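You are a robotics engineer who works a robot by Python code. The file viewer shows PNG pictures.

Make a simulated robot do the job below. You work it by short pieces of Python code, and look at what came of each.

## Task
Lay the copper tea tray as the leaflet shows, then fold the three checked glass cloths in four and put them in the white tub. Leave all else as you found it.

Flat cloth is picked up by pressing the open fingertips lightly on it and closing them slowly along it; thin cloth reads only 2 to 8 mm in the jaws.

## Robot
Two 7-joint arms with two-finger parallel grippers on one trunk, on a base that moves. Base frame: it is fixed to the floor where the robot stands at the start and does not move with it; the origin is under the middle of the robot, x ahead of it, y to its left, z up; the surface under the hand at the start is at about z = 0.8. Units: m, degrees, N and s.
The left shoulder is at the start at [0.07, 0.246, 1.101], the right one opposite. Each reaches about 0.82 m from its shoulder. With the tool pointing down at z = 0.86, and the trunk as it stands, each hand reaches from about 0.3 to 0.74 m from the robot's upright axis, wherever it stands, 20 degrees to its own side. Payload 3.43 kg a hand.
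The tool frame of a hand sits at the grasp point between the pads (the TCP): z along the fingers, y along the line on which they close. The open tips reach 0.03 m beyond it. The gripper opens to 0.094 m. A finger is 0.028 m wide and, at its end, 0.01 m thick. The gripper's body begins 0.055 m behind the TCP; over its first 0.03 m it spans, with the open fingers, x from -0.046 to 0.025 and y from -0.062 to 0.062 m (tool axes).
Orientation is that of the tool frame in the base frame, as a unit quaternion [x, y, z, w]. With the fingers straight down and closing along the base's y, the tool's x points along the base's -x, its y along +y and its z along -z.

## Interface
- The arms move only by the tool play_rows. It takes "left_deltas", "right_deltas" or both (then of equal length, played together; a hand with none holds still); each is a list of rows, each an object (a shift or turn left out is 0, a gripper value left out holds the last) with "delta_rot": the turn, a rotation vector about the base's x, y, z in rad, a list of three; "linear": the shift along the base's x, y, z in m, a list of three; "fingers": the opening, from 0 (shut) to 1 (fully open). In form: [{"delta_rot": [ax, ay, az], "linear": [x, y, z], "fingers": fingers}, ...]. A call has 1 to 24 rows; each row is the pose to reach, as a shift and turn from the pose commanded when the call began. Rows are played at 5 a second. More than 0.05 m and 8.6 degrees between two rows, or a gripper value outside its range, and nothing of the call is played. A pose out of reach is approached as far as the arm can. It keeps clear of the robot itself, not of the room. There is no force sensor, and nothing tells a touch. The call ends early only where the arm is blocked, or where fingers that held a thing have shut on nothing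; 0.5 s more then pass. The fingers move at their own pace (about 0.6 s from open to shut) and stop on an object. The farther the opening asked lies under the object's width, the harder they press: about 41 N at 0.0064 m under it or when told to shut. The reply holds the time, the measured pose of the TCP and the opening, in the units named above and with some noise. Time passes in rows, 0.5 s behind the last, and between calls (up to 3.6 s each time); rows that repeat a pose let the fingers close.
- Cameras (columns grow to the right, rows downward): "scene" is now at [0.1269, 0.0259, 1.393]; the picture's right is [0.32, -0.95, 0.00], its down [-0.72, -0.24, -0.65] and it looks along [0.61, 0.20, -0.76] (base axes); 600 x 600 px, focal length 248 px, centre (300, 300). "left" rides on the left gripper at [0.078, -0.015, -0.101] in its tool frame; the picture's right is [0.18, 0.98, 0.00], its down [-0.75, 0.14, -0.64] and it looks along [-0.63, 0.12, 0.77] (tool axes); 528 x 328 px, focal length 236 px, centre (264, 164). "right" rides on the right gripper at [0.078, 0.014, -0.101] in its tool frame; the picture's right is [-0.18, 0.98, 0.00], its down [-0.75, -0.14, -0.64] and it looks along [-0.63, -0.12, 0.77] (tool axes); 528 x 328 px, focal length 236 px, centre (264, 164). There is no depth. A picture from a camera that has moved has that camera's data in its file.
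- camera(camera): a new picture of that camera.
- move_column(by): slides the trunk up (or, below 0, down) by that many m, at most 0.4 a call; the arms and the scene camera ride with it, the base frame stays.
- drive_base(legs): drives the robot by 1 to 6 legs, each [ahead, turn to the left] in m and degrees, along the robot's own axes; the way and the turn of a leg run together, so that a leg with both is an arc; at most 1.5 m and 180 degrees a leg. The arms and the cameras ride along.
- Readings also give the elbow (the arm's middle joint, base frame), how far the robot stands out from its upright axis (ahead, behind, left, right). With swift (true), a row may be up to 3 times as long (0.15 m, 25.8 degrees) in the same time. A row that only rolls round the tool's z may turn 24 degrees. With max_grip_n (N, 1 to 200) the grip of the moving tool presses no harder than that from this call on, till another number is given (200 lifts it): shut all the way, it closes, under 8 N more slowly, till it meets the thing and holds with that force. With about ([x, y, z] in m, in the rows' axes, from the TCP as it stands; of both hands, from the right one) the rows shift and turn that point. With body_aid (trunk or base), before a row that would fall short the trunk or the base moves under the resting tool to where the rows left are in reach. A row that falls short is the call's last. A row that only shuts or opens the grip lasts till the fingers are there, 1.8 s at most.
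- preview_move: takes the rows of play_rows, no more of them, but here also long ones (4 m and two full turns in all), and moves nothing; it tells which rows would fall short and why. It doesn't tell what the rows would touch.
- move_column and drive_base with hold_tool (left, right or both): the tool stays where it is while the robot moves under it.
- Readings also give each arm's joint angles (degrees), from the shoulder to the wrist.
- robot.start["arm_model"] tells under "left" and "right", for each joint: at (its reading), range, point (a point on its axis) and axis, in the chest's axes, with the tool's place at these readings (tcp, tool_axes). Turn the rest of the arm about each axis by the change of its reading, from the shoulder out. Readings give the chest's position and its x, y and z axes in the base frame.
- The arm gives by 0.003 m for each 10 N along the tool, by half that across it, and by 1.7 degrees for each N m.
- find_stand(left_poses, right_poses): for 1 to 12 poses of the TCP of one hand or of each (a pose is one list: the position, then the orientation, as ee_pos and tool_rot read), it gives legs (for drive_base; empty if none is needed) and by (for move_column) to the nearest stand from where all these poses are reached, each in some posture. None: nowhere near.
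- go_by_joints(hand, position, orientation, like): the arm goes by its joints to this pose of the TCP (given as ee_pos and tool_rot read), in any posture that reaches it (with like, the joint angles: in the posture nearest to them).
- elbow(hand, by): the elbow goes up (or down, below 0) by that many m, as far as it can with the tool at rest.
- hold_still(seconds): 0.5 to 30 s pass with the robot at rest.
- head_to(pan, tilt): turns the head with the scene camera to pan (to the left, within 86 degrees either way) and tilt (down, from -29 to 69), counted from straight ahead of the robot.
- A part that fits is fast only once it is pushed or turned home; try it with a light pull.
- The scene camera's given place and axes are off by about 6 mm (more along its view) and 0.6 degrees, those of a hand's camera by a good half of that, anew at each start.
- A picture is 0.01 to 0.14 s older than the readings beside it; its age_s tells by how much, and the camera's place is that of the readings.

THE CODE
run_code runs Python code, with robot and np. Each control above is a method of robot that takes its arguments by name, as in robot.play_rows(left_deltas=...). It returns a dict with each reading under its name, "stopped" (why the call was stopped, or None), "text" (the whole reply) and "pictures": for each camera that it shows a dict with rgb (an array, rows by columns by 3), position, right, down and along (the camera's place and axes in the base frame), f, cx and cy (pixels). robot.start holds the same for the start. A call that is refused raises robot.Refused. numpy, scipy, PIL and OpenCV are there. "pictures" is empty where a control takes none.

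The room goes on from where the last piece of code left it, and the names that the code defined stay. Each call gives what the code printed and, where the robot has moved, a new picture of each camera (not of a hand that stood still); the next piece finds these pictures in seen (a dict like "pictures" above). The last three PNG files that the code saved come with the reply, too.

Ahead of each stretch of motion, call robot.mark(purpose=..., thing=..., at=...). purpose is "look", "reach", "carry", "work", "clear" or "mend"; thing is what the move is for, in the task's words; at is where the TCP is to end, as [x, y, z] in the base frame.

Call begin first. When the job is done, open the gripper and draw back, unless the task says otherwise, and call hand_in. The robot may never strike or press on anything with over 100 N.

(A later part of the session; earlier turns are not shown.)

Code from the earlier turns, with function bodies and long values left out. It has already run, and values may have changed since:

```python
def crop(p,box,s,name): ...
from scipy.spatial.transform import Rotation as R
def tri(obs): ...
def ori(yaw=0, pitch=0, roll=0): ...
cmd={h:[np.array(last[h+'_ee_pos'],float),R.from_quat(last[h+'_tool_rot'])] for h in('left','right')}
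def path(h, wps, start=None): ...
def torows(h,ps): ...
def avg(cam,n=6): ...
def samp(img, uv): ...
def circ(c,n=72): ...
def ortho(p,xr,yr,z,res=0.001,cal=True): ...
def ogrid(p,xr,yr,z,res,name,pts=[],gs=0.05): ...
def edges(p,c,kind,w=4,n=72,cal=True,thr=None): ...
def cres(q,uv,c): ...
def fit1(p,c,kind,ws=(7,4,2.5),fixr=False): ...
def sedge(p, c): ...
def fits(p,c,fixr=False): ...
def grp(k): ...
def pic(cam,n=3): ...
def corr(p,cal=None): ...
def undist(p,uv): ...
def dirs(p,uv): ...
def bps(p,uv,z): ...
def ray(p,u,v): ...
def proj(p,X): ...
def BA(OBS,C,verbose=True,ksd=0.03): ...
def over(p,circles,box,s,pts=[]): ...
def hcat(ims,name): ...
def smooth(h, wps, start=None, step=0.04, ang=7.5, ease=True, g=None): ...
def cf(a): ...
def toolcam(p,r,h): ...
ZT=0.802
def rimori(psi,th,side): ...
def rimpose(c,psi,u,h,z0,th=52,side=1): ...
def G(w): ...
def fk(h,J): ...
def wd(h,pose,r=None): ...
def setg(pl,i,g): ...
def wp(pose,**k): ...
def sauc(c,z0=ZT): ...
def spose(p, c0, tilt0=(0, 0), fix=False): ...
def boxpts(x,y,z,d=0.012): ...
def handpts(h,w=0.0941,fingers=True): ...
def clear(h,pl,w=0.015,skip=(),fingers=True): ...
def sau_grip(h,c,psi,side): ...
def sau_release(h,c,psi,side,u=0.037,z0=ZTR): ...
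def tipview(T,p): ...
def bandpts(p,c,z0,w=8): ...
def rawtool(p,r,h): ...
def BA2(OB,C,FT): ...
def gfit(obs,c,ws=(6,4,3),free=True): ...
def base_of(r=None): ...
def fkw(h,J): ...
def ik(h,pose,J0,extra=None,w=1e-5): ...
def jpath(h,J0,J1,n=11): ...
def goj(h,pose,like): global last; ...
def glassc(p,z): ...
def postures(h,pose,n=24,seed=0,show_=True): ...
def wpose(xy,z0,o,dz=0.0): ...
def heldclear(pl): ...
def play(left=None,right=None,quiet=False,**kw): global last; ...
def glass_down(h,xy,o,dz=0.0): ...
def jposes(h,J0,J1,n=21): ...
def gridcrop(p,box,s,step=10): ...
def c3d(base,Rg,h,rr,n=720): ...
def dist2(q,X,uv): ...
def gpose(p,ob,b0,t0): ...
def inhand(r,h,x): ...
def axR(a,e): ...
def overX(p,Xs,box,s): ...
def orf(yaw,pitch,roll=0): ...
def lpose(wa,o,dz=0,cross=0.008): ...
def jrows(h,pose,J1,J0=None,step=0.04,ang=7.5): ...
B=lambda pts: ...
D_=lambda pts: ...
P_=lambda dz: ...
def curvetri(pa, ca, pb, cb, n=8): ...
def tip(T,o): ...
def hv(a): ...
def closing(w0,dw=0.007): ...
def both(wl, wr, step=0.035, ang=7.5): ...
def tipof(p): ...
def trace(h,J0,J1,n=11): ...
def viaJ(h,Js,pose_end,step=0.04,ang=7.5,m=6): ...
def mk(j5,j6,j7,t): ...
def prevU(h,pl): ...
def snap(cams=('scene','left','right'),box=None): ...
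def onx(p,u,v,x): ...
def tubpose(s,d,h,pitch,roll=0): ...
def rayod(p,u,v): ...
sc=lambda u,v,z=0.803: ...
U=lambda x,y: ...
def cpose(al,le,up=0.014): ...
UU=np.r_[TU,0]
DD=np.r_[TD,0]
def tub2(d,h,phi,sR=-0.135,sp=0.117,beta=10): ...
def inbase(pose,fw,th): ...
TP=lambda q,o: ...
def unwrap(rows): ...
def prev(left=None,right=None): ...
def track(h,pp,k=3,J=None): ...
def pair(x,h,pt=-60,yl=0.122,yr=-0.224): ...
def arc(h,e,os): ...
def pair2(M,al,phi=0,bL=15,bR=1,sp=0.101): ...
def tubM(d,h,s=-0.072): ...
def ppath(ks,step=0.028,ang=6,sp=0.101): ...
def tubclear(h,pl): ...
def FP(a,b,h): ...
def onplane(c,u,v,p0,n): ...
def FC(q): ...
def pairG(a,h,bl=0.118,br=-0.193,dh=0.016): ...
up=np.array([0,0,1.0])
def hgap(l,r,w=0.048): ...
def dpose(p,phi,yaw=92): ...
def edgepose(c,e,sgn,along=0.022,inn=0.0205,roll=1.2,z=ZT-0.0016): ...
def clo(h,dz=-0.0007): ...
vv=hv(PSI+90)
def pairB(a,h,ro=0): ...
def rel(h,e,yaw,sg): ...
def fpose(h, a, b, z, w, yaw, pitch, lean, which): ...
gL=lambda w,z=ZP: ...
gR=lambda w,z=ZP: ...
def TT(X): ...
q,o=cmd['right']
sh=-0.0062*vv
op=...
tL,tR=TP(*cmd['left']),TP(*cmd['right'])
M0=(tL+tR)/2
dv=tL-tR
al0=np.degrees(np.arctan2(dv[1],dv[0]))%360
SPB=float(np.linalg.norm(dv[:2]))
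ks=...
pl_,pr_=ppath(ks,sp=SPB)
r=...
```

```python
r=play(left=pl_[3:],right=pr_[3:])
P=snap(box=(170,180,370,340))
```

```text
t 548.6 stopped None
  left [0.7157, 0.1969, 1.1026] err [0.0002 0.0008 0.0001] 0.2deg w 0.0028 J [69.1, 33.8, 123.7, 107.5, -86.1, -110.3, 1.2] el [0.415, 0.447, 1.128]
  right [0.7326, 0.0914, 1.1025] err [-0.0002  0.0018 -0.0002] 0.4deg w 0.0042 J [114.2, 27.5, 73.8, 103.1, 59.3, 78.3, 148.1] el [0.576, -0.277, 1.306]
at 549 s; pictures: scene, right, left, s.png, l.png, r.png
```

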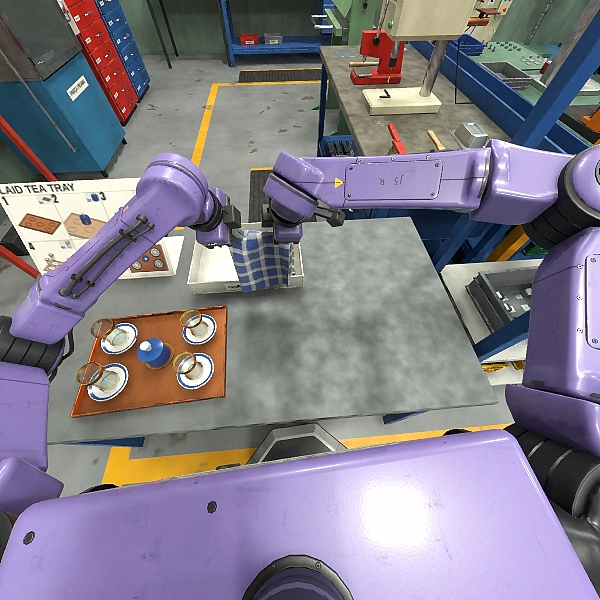

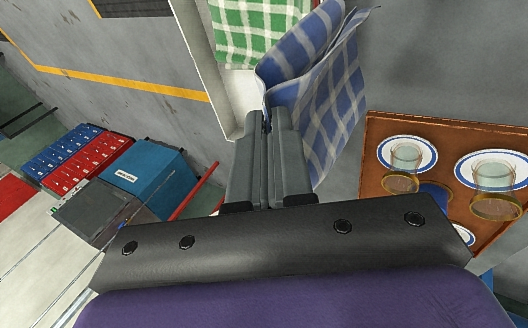

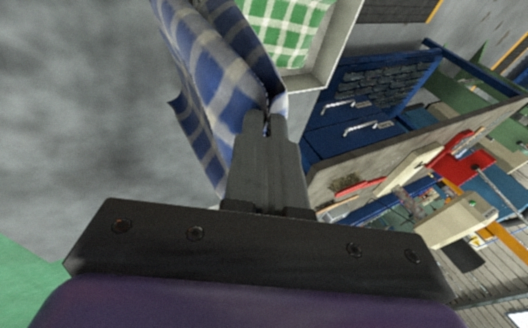

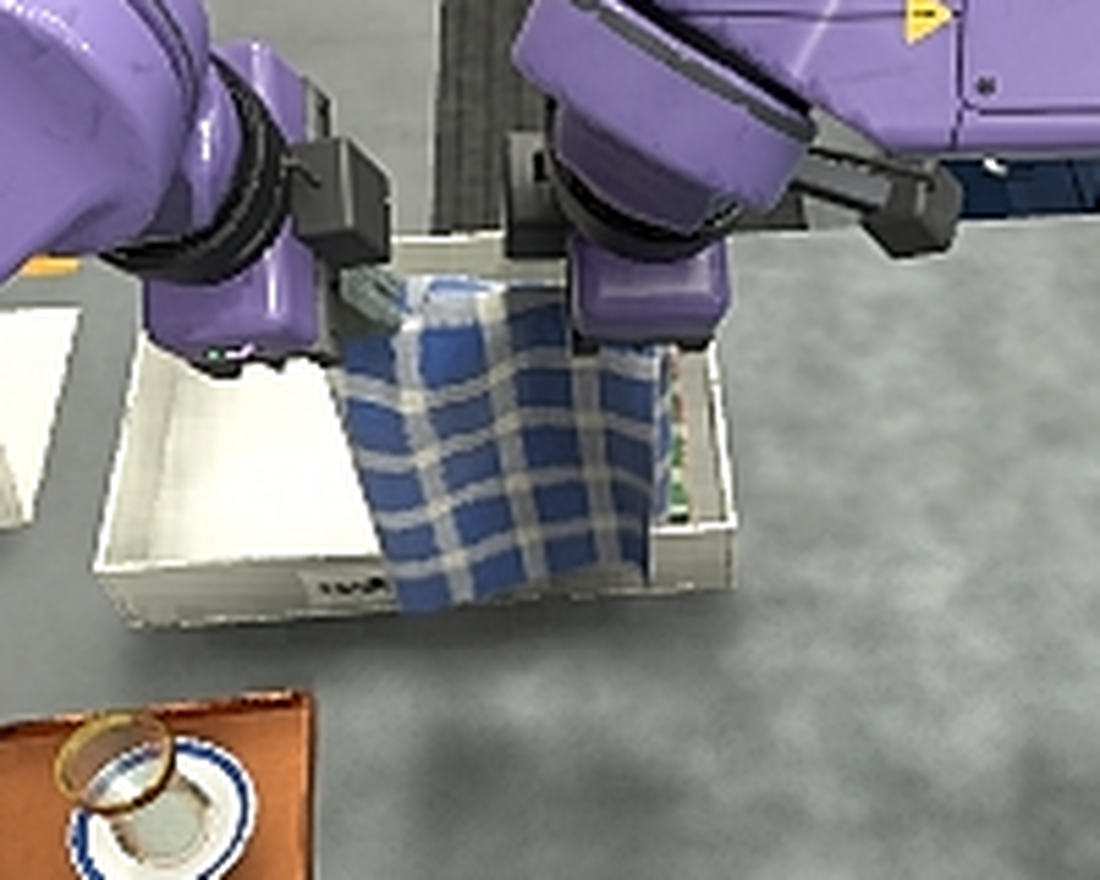

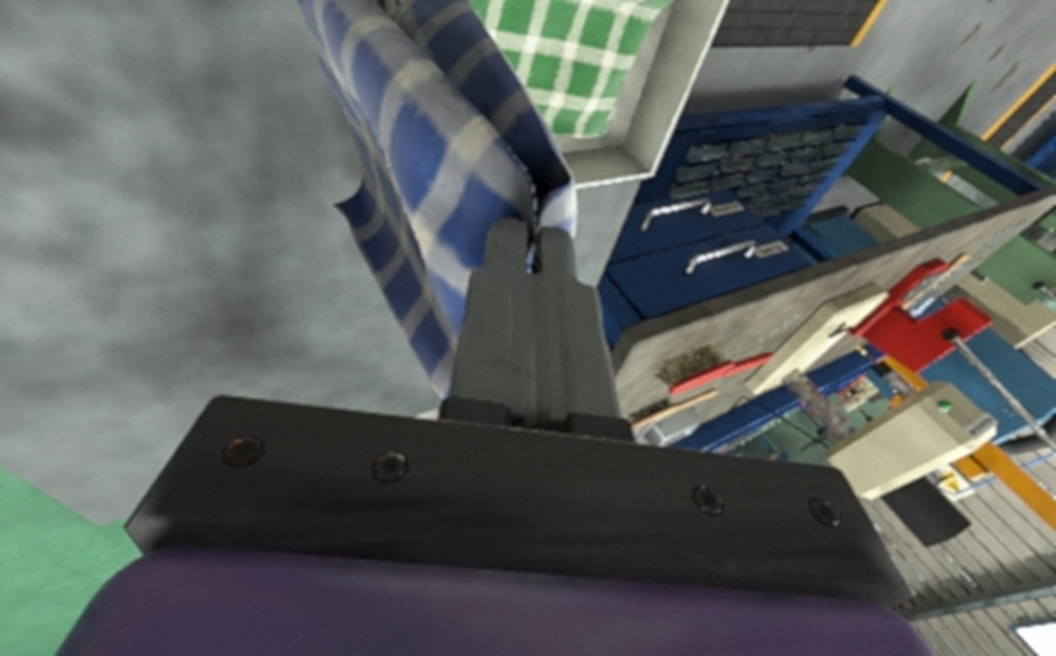

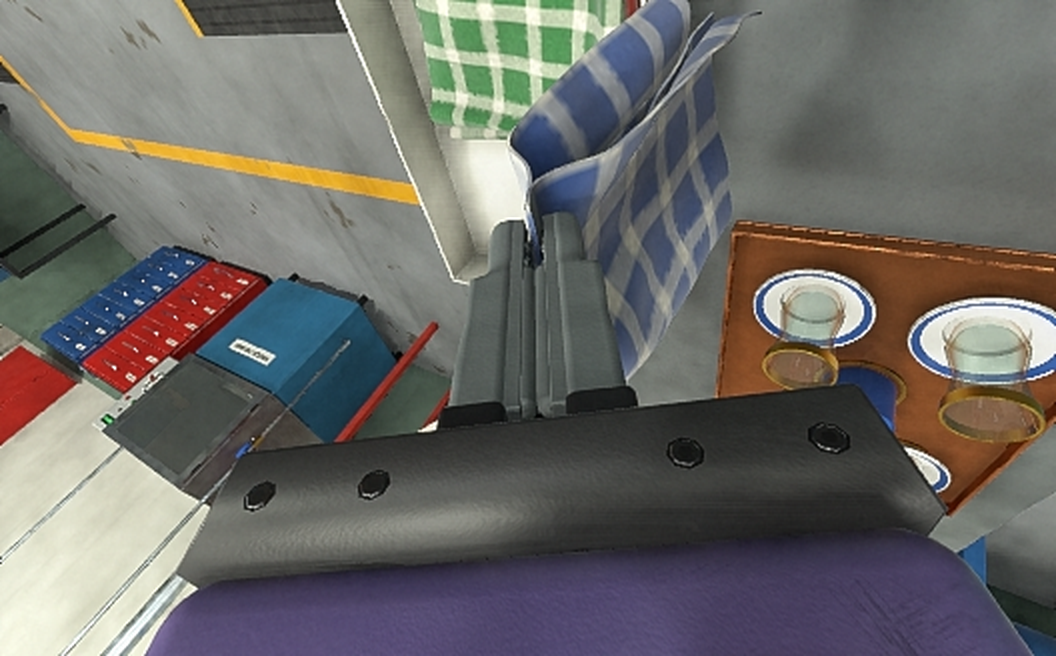

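```python
M0=(TP(*cmd['left'])+TP(*cmd['right']))/2; dz=0.023
ks=[(M0,99.3,30,11,8),(tubM(-0.03,0.276),99.3,50,11,8.5),(tubM(0.07,0.228+dz),99.3,62,11,9.5),(tubM(0.099,0.187+dz),99.3,65,11,9.5)]
ks2=[ks[-1],(tubM(0.055,0.165+dz-0.003),99.3,59,11,9.5),(tubM(-0.02,0.09+dz-0.004),99.3,34,11,8.5),(tubM(-0.067,0.036+dz-0.002),99.3,16,11,7.5),(tubM(-0.080,0.021+dz),99.3,9,11,7.5)]
a1,b1=ppath(ks,step=0.025,sp=SPB); a2,b2=ppath(ks2,step=0.02,sp=SPB)
print(len(a1),len(a2)); r=prev(left=a1+a2,right=b1+b2); print(tubclear('left',a1+a2),tubclear('right',b1+b2),max(wd('left',p[:2]) for p in a1+a2),max(wd('right',p[:2]) for p in b1+b2))
track('left',a1+a2,4)
if 'every row' in r['text']:
    robot.mark(purpose='carry',thing='blue checked glass cloth',at=[float(x) for x in b2[-1][0]])
    r=play(left=a1,right=b1)
    P=snap(box=(190,190,350,310))
```

```text
13 14
every row is in reach
0.0151 0.016 0.5985652168786417 0.6015981703353617
left 0 [  68.   33.  124.  106.  -91. -107.   -2.] 0.0 [0.42 0.44 1.12]
left 4 [  67.   27.  123.   92. -113.  -86.  -19.] 0.0 [0.43 0.42 1.11]
left 8 [  68.   19.  120.   71. -131.  -60.  -32.] 0.0 [0.45 0.38 1.11]
left 12 [  69.    9.  116.   46. -143.  -35.  -41.] 0.0 [0.47 0.33 1.11]
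left 16 [  64.   17.  117.   63. -134.  -52.  -35.] 0.0 [0.45 0.37 1.09]
left 20 [  62.   18.  118.   65. -116.  -69.  -34.] 0.0 [0.45 0.37 1.08]
left 24 [  61.   14.  119.   57. -100.  -85.  -34.] 0.0 [0.45 0.35 1.08]
left 26 [ 62.  10. 120.  50. -94. -91. -35.] 0.0 [0.46 0.34 1.08]
t 552.5 stopped None
  left [0.969, 0.2382, 1.0245] err [-0.0001  0.0005  0.0001] 0.3deg w 0.0028 J [68.8, 8.7, 118.0, 45.7, -142.6, -35.6, -42.4] el [0.472, 0.3341, 1.11]
  right [0.986, 0.1325, 1.0239] err [-0.0006  0.0022 -0.0006] 0.1deg w 0.0039 J [86.1, 4.8, 75.2, 43.4, 25.4, 36.1, 159.2] el [0.592, -0.158, 1.175]
at 553 s; pictures: scene, right, left, s.png, l.png, r.png
```

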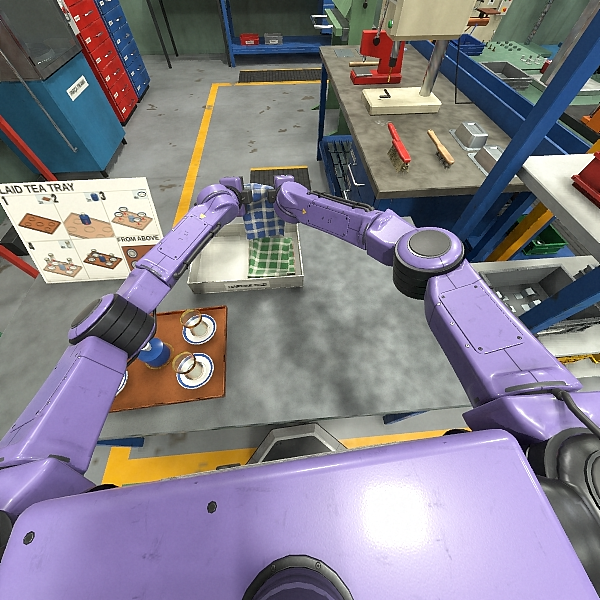

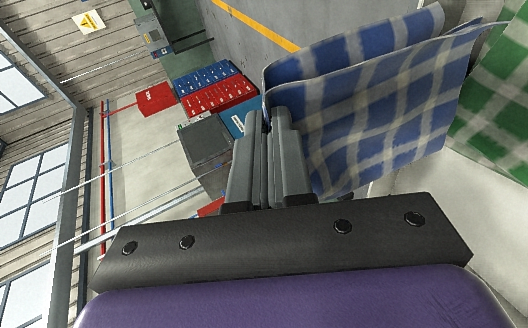

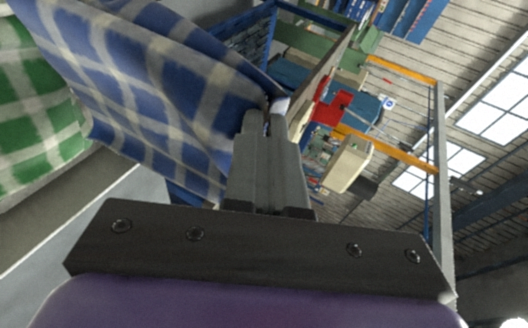

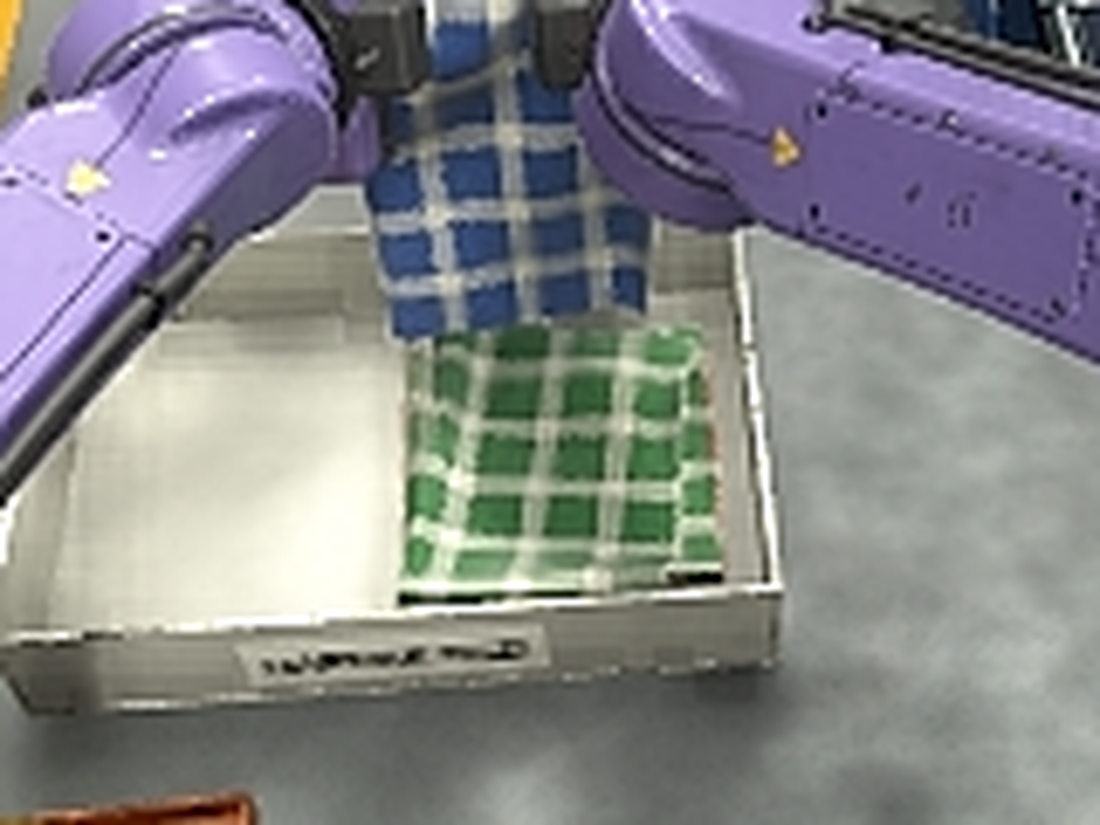

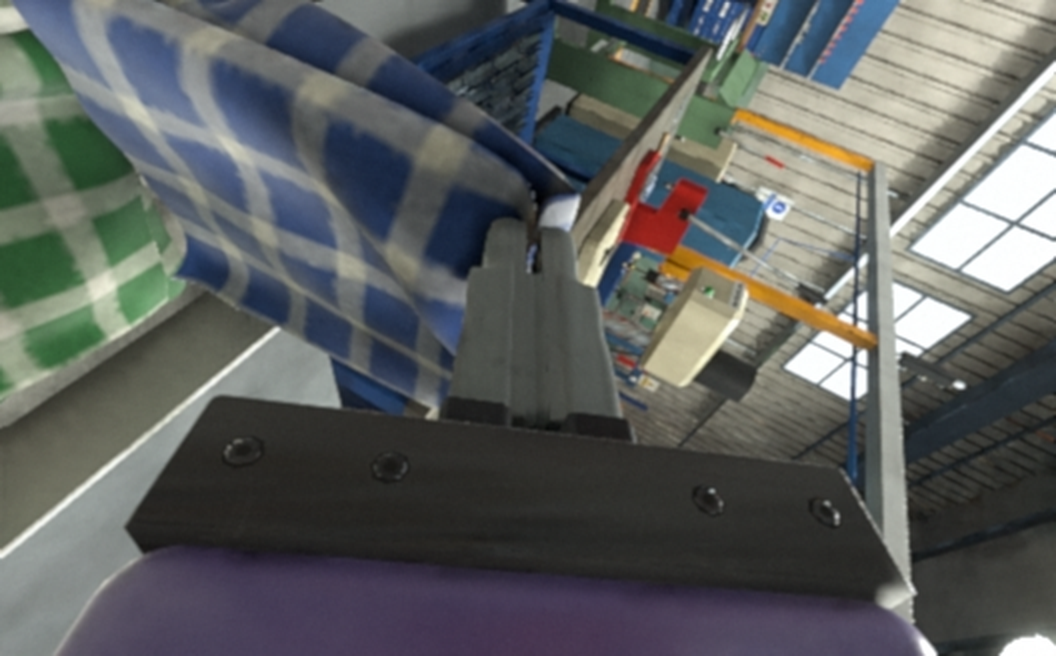

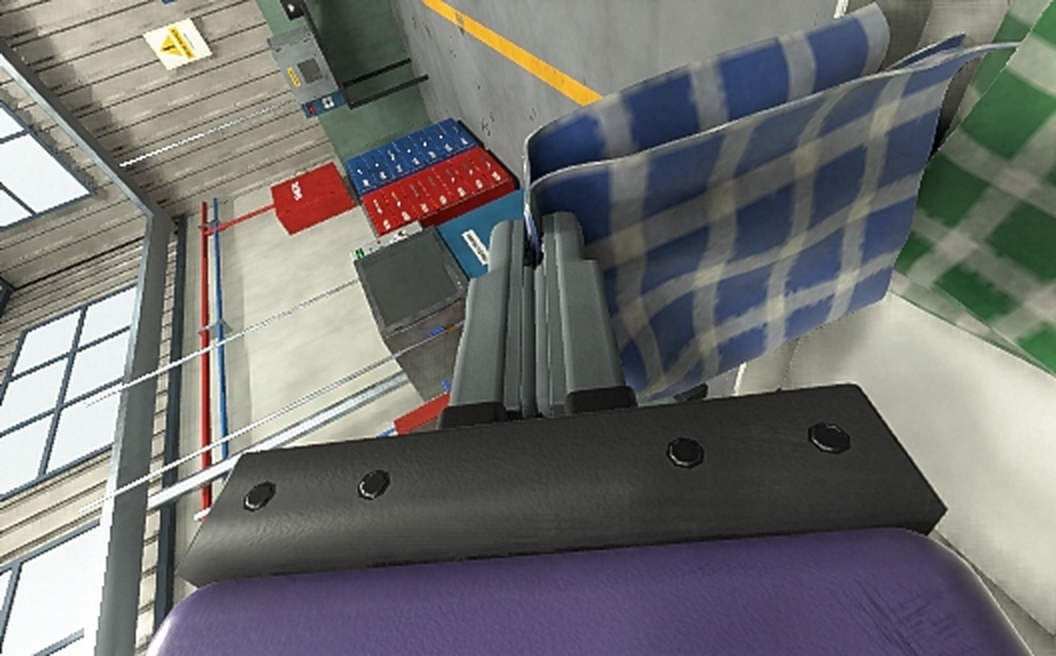

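```python
s2=-0.079
ks2=[ks[-1],(tubM(0.058,0.165+dz,s2),99.3,59,11,9.5),(tubM(-0.018,0.09+dz-0.003,s2),99.3,34,11,8.5),(tubM(-0.067,0.036+dz-0.002,s2),99.3,16,11,7.5),(tubM(-0.080,0.021+dz,s2),99.3,9,11,7.5)]
a2,b2=ppath(ks2,step=0.02,sp=SPB)
r=prev(left=a2,right=b2); print(tubclear('left',a2),tubclear('right',b2))
if 'every row' in r['text']:
    robot.mark(purpose='carry',thing='blue checked glass cloth',at=[float(x) for x in b2[-1][0]])
    r=play(left=a2,right=b2)
    P=snap(box=(190,190,350,310))
```

```text
every row is in reach
0.0151 0.016
t 556.5 stopped None
  left [0.8152, 0.2058, 0.8751] err [-0.0002  0.0004  0.    ] 0.2deg w 0.0028 J [61.8, 8.9, 121.3, 49.5, -95.4, -91.6, -34.1] el [0.459, 0.333, 1.079]
  right [0.8325, 0.1017, 0.8753] err [-0.0003  0.0026 -0.0001] 0.2deg w 0.0039 J [81.8, 6.5, 76.2, 47.3, 72.6, 73.1, 113.3] el [0.591, -0.167, 1.154]
at 557 s; pictures: scene, right, left, s.png, l.png, r.png
```

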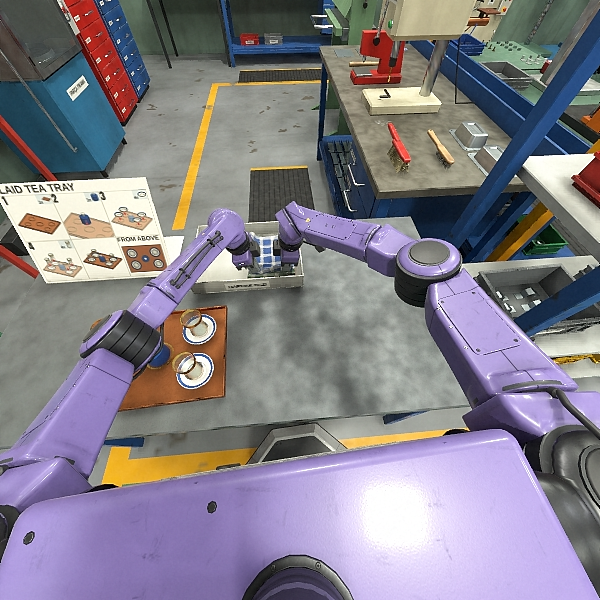

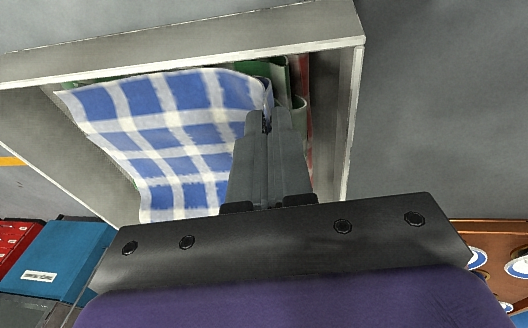

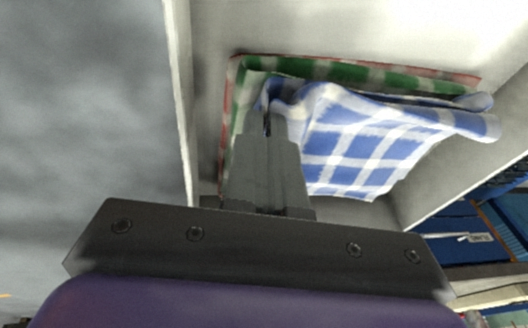

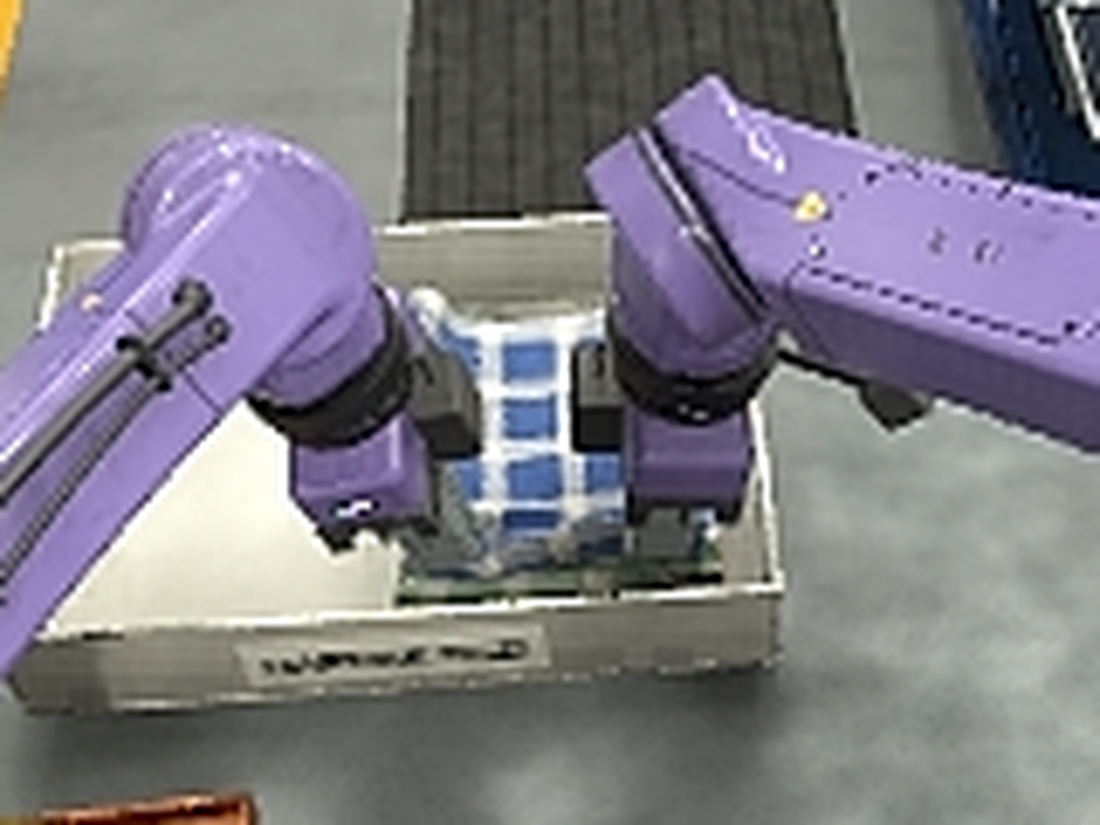

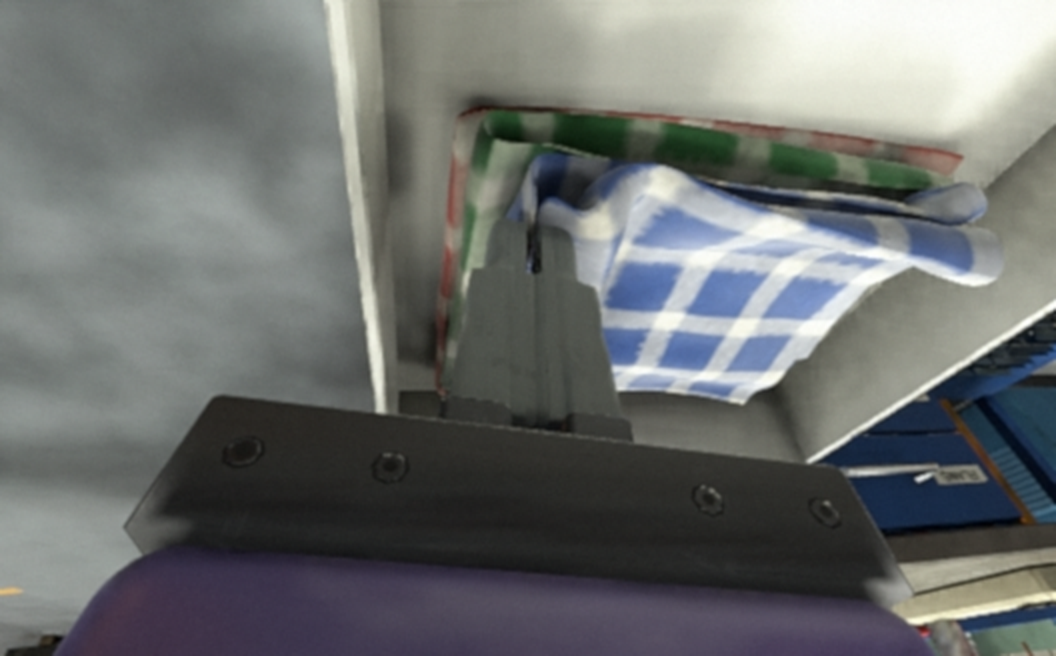

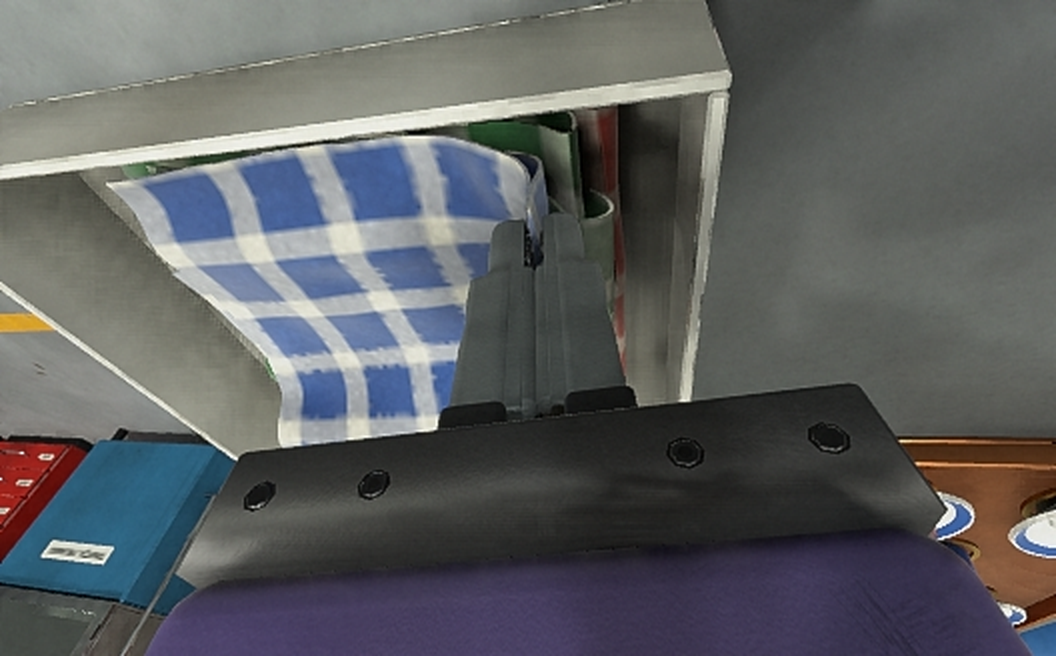

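```python
(pL,oL_),(pR,oR_)=cmd['left'],cmd['right']
l0=[(pL,oL_,G(0.013)),(pL+[0,0,0.003]-0.003*DD,oL_,None)]; r0=[(pR,oR_,G(0.013)),(pR+[0,0,0.003]-0.003*DD,oR_,None)]
u1=-0.008*DD+[0,0,0.04]
tl=tip(tubM(-0.13,0.15,0.02),R.from_rotvec(-np.radians(12)*UU)*ori(-80.7,5)); tr=tip(tubM(-0.12,0.15,-0.22),R.from_rotvec(-np.radians(12)*UU)*ori(99.3,5))
l1=smooth('left',[(pL+u1,oL_),(pL+[-0.015,0.003,0.075],oL_),tl],start=l0[-1][:2],step=0.028); r1=smooth('right',[(pR+u1,oR_),(pR+[-0.015,-0.01,0.075],oR_),tr],start=r0[-1][:2],step=0.028)
r=prev(left=l0+l1,right=r0+r1); print(tubclear('left',l0+l1),tubclear('right',r0+r1))
if 'every row' in r['text']:
    robot.mark(purpose='clear',thing='blue checked glass cloth',at=[float(x) for x in tr[0]])
    r=play(left=l0+l1,right=r0+r1)
    P=snap(box=(190,200,350,310))
```

```text
every row is in reach
0.0151 0.016
t 559.2 stopped None
  left [0.7565, 0.244, 0.9811] err [-0.0004  0.0007 -0.0001] 0.2deg w 0.0126 J [65.8, 27.4, 118.5, 82.5, -83.1, -110.3, -11.2] el [0.429, 0.419, 1.105]
  right [0.8058, 0.0054, 0.9811] err [-0.0006  0.0025 -0.0001] 0.2deg w 0.0129 J [97.4, 32.0, 74.0, 83.8, 68.0, 80.0, 121.7] el [0.59, -0.295, 1.227]
at 559 s; pictures: scene, right, left, s.png, l.png, r.png
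```

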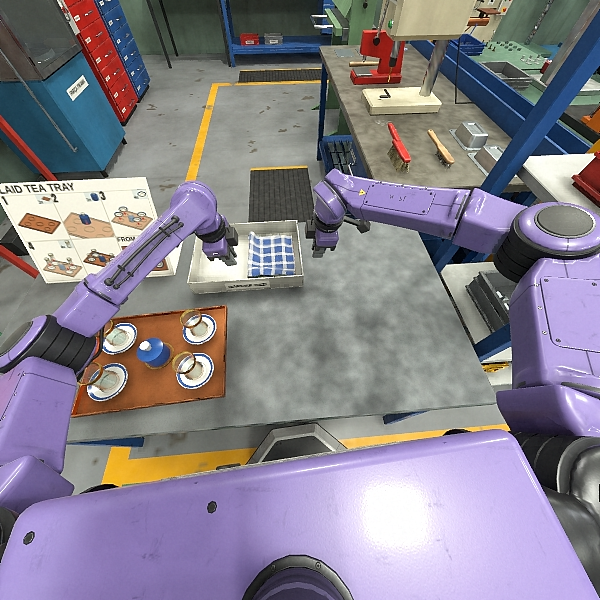

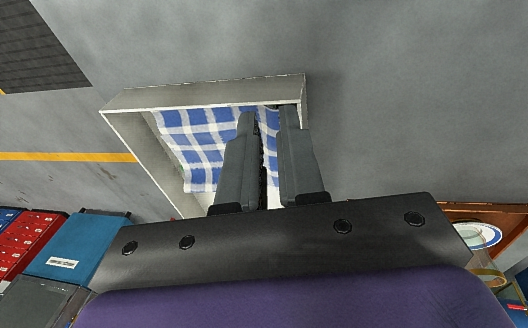

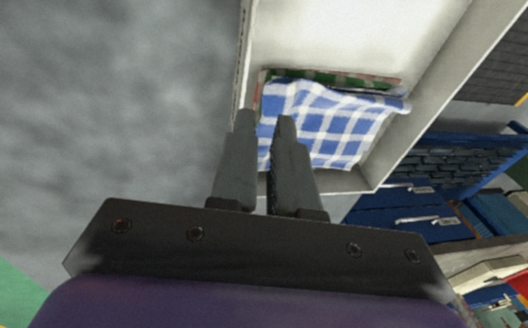

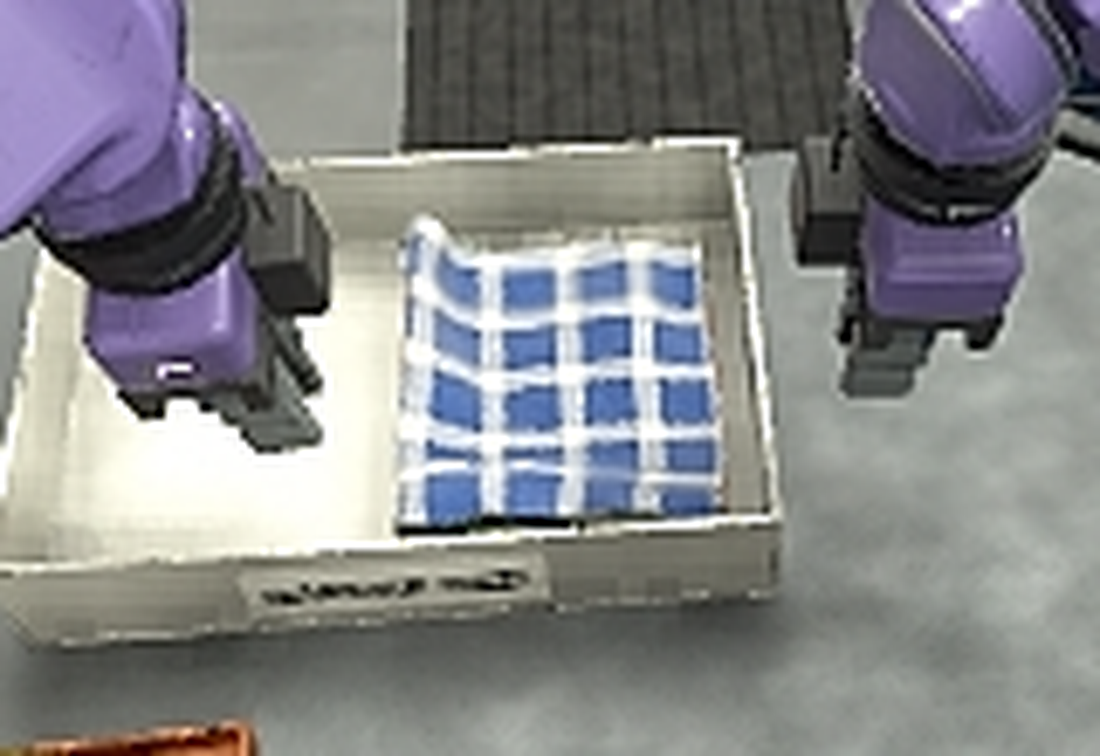

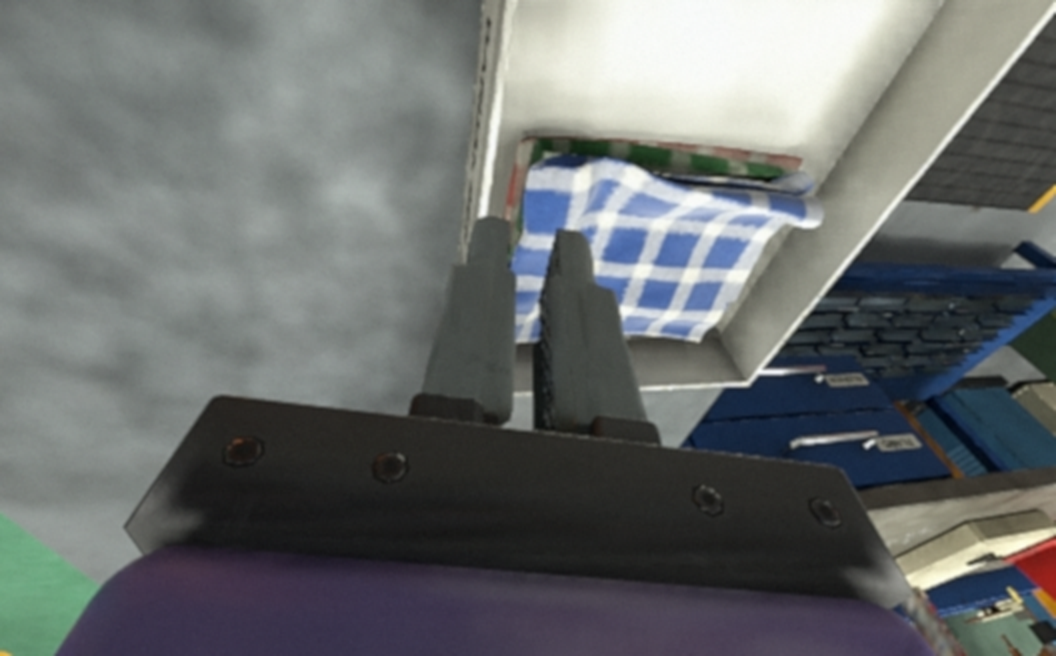

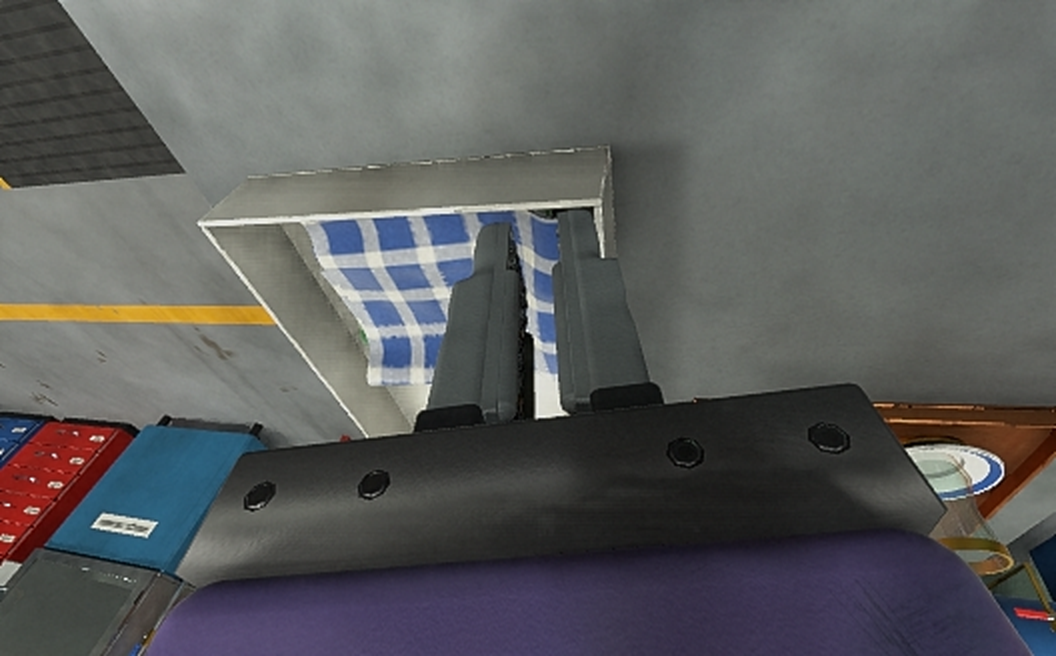

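```python
LT3,RT3,ST3=pic('left',8),pic('right',8),pic('scene',8)
hcat([gridcrop(LT3,(245,55,425,180),5.5,step=20),gridcrop(ST3,(240,225,310,285),11,step=10)],'a.png')
hcat([gridcrop(RT3,(145,95,300,200),6,step=20)],'b.png')
crop(ST3,(0,170,240,430),4.2,'c.png')
```

```text
at 559 s; pictures: a.png, b.png, c.png
```

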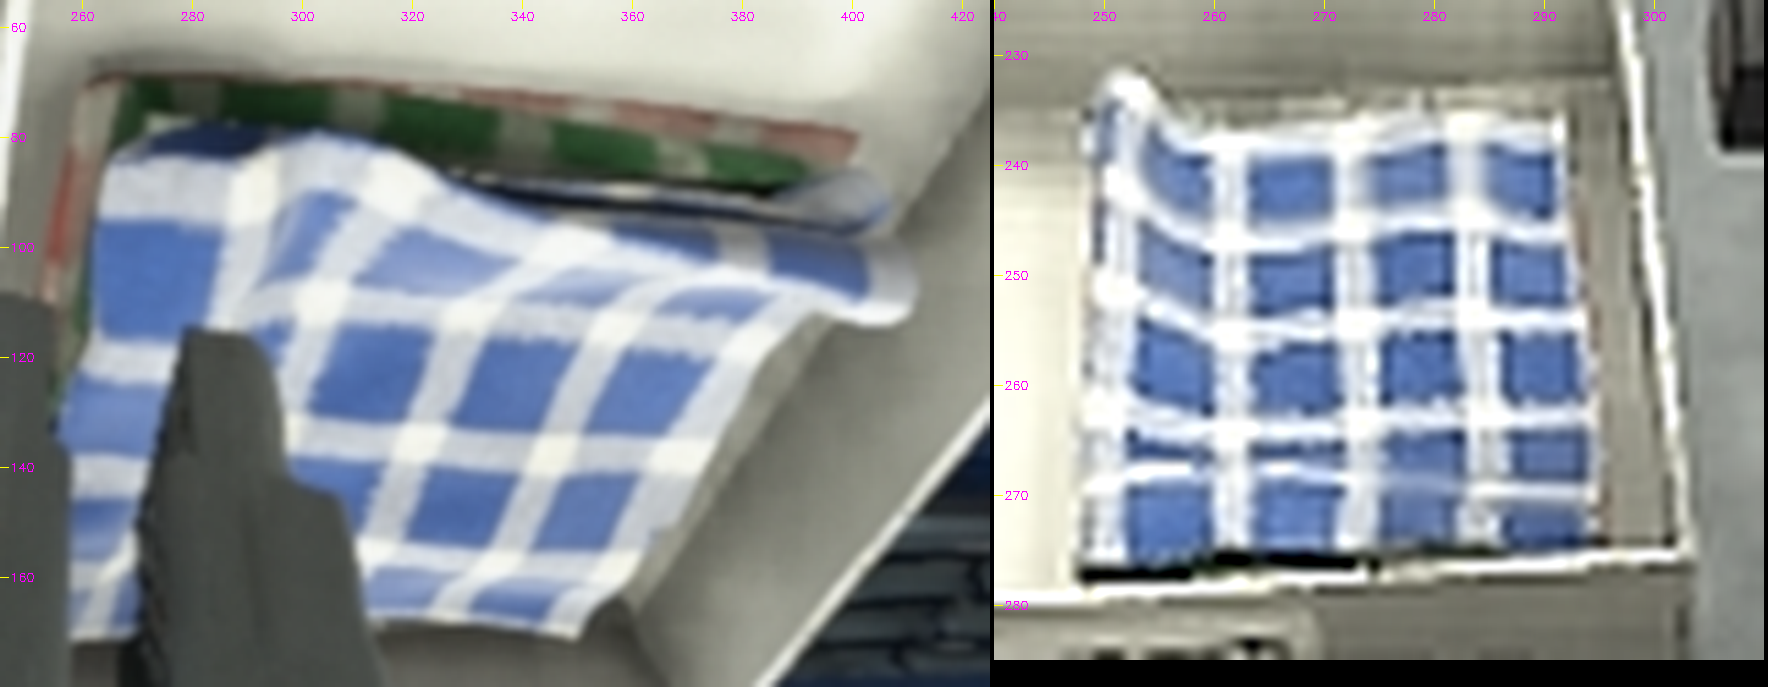

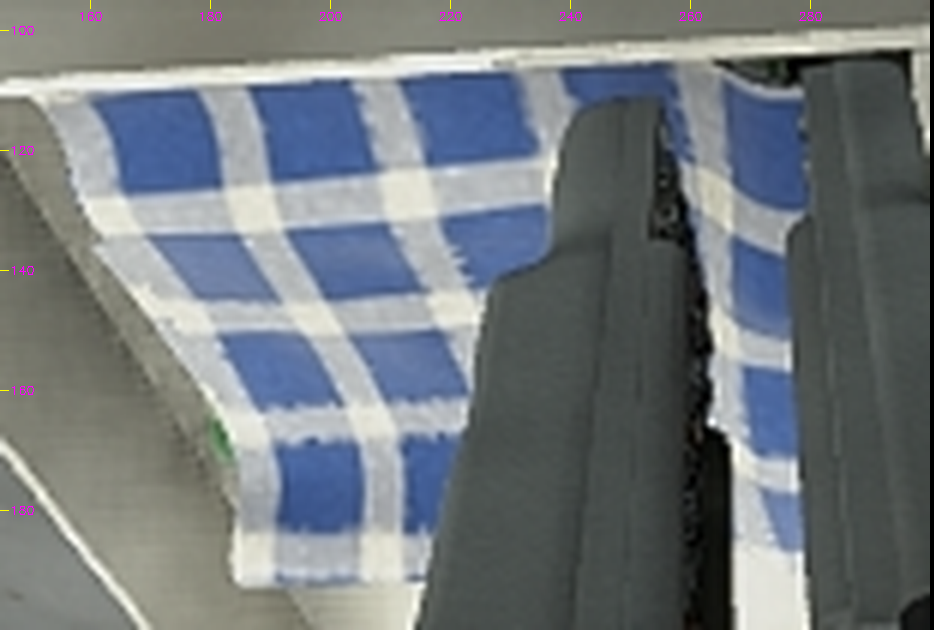

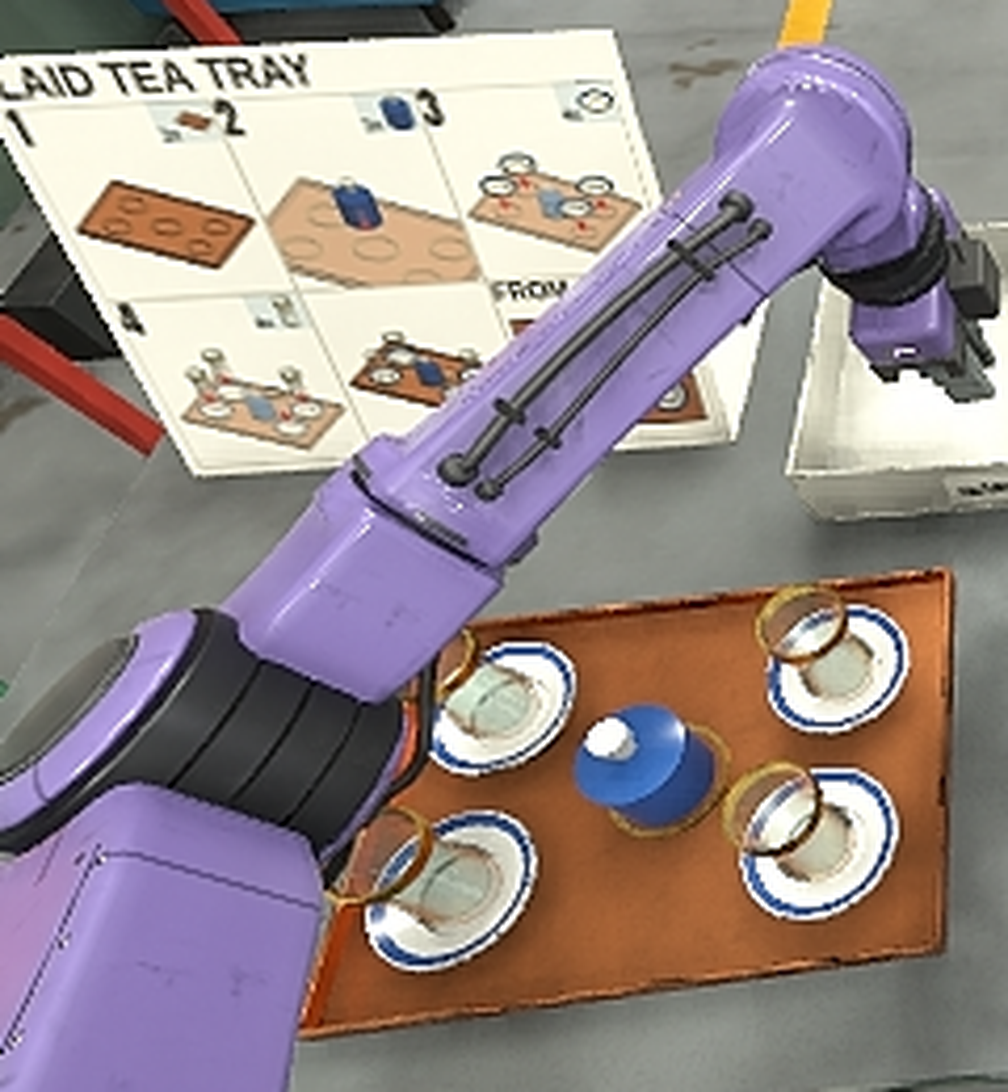

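```python
l_,s_,r_=corr(LT3),corr(ST3),corr(RT3)
for nm,a,b,c_ in (('far-left top',(407,111),(252,233),(187,188)),('',(380,106),(251.5,242),(208.5,188)),('',(349,100),(251,251),None),('',(318,89),(250,262),None),('hump',(292,86),(249.5,269),None),('near-left',(267,87),(249.5,276),None),('mid',(357,117),(261.5,246),(206,165)),('',(331,114),(261.5,255),None),('',(304,110),(261.5,264),None),('',(347,137),(272.5,246),(196,148)),('',(357,158),(283,236),(161,131)),('far-right',(348,169),(291,236),None)):
    o=[(l_,*a),(s_,*b)]+([(r_,*c_)] if c_ else []); X,e=tri(o); print(nm,TT(X),np.round(e,4))
```

```text
far-left top [-0.015  0.081  0.052] [0.0028 0.001  0.0028]
 [-0.013  0.042  0.048] [0.0029 0.0011 0.0023]
 [-0.011  0.001  0.045] [0.0003 0.0003]
 [-0.006 -0.036  0.033] [0.0007 0.0007]
hump [-0.005 -0.069  0.034] [0. 0.]
near-left [-0.007 -0.098  0.036] [0.0011 0.0011]
mid [-0.046  0.042  0.024] [0.0013 0.0018 0.0015]
 [-0.044 -0.     0.024] [0.0009 0.0009]
 [-0.043 -0.037  0.02 ] [0.0006 0.0006]
 [-0.083  0.044  0.021] [0.0018 0.0022 0.0005]
 [-0.124  0.083  0.027] [0.0009 0.0006 0.001 ]
far-right [-0.152  0.081  0.026] [0.0009 0.0009]
at 559 s; pictures: none, as the robot has not moved
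```

```python
tl=tip([0.60,0.12,ZT+0.21],ori(-80,4,8)); tr=tip([0.66,-0.14,ZT+0.21],ori(99,4,-4))
l1=smooth('left',[tl],step=0.035,g=1.0); r1=smooth('right',[tr],step=0.035,g=1.0)
r=prev(left=l1,right=r1); clear('left',l1,0.094); clear('right',r1,0.094); track('left',l1,3); track('right',r1,3); print(min(hgap(l1,r1,0.094)))
if 'every row' in r['text']:
    robot.mark(purpose='clear',thing='white tub',at=[float(x) for x in tr[0]])
    r=play(left=l1,right=r1)
    P=snap(box=(0,160,500,460))
```

```text
every row is in reach
left clear {} wd 0.384 0.493 n 7
right clear {} wd 0.345 0.488 n 8
left 0 [  66.   29.  118.   87.  -81. -113.   -6.] 0.0 [0.43 0.42 1.11]
left 3 [  71.   31.  112.  105.  -70. -120.   16.] 0.0 [0.42 0.44 1.13]
left 6 [  77.   30.  107.  116.  -61. -122.   32.] 0.0 [0.44 0.43 1.15]
right 0 [ 99.  36.  74.  89.  68.  81. 122.] 0.0 [ 0.58 -0.31  1.23]
right 3 [105.  51.  72. 108.  68.  87. 123.] 0.0 [ 0.55 -0.38  1.25]
right 6 [112.  67.  70. 123.  67.  96. 118.] 0.0 [ 0.49 -0.44  1.25]
right 7 [113.  69.  70. 125.  67.  98. 117.] 0.0 [ 0.49 -0.45  1.24]
0.164
t 561.4 stopped None
  left [0.5953, 0.1218, 1.0416] err [-0.0002  0.0005 -0.    ] 0.2deg w 0.0935 J [76.0, 29.5, 107.7, 115.9, -60.8, -123.7, 32.6] el [0.436, 0.428, 1.148]
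  right [0.6578, -0.1405, 1.0415] err [-0.0005  0.0019 -0.0004] 0.3deg w 0.0941 J [113.7, 68.6, 69.6, 124.8, 66.9, 97.1, 117.9] el [0.486, -0.451, 1.246]
at 561 s; pictures: scene, right, left, s.png, l.png, r.png
```

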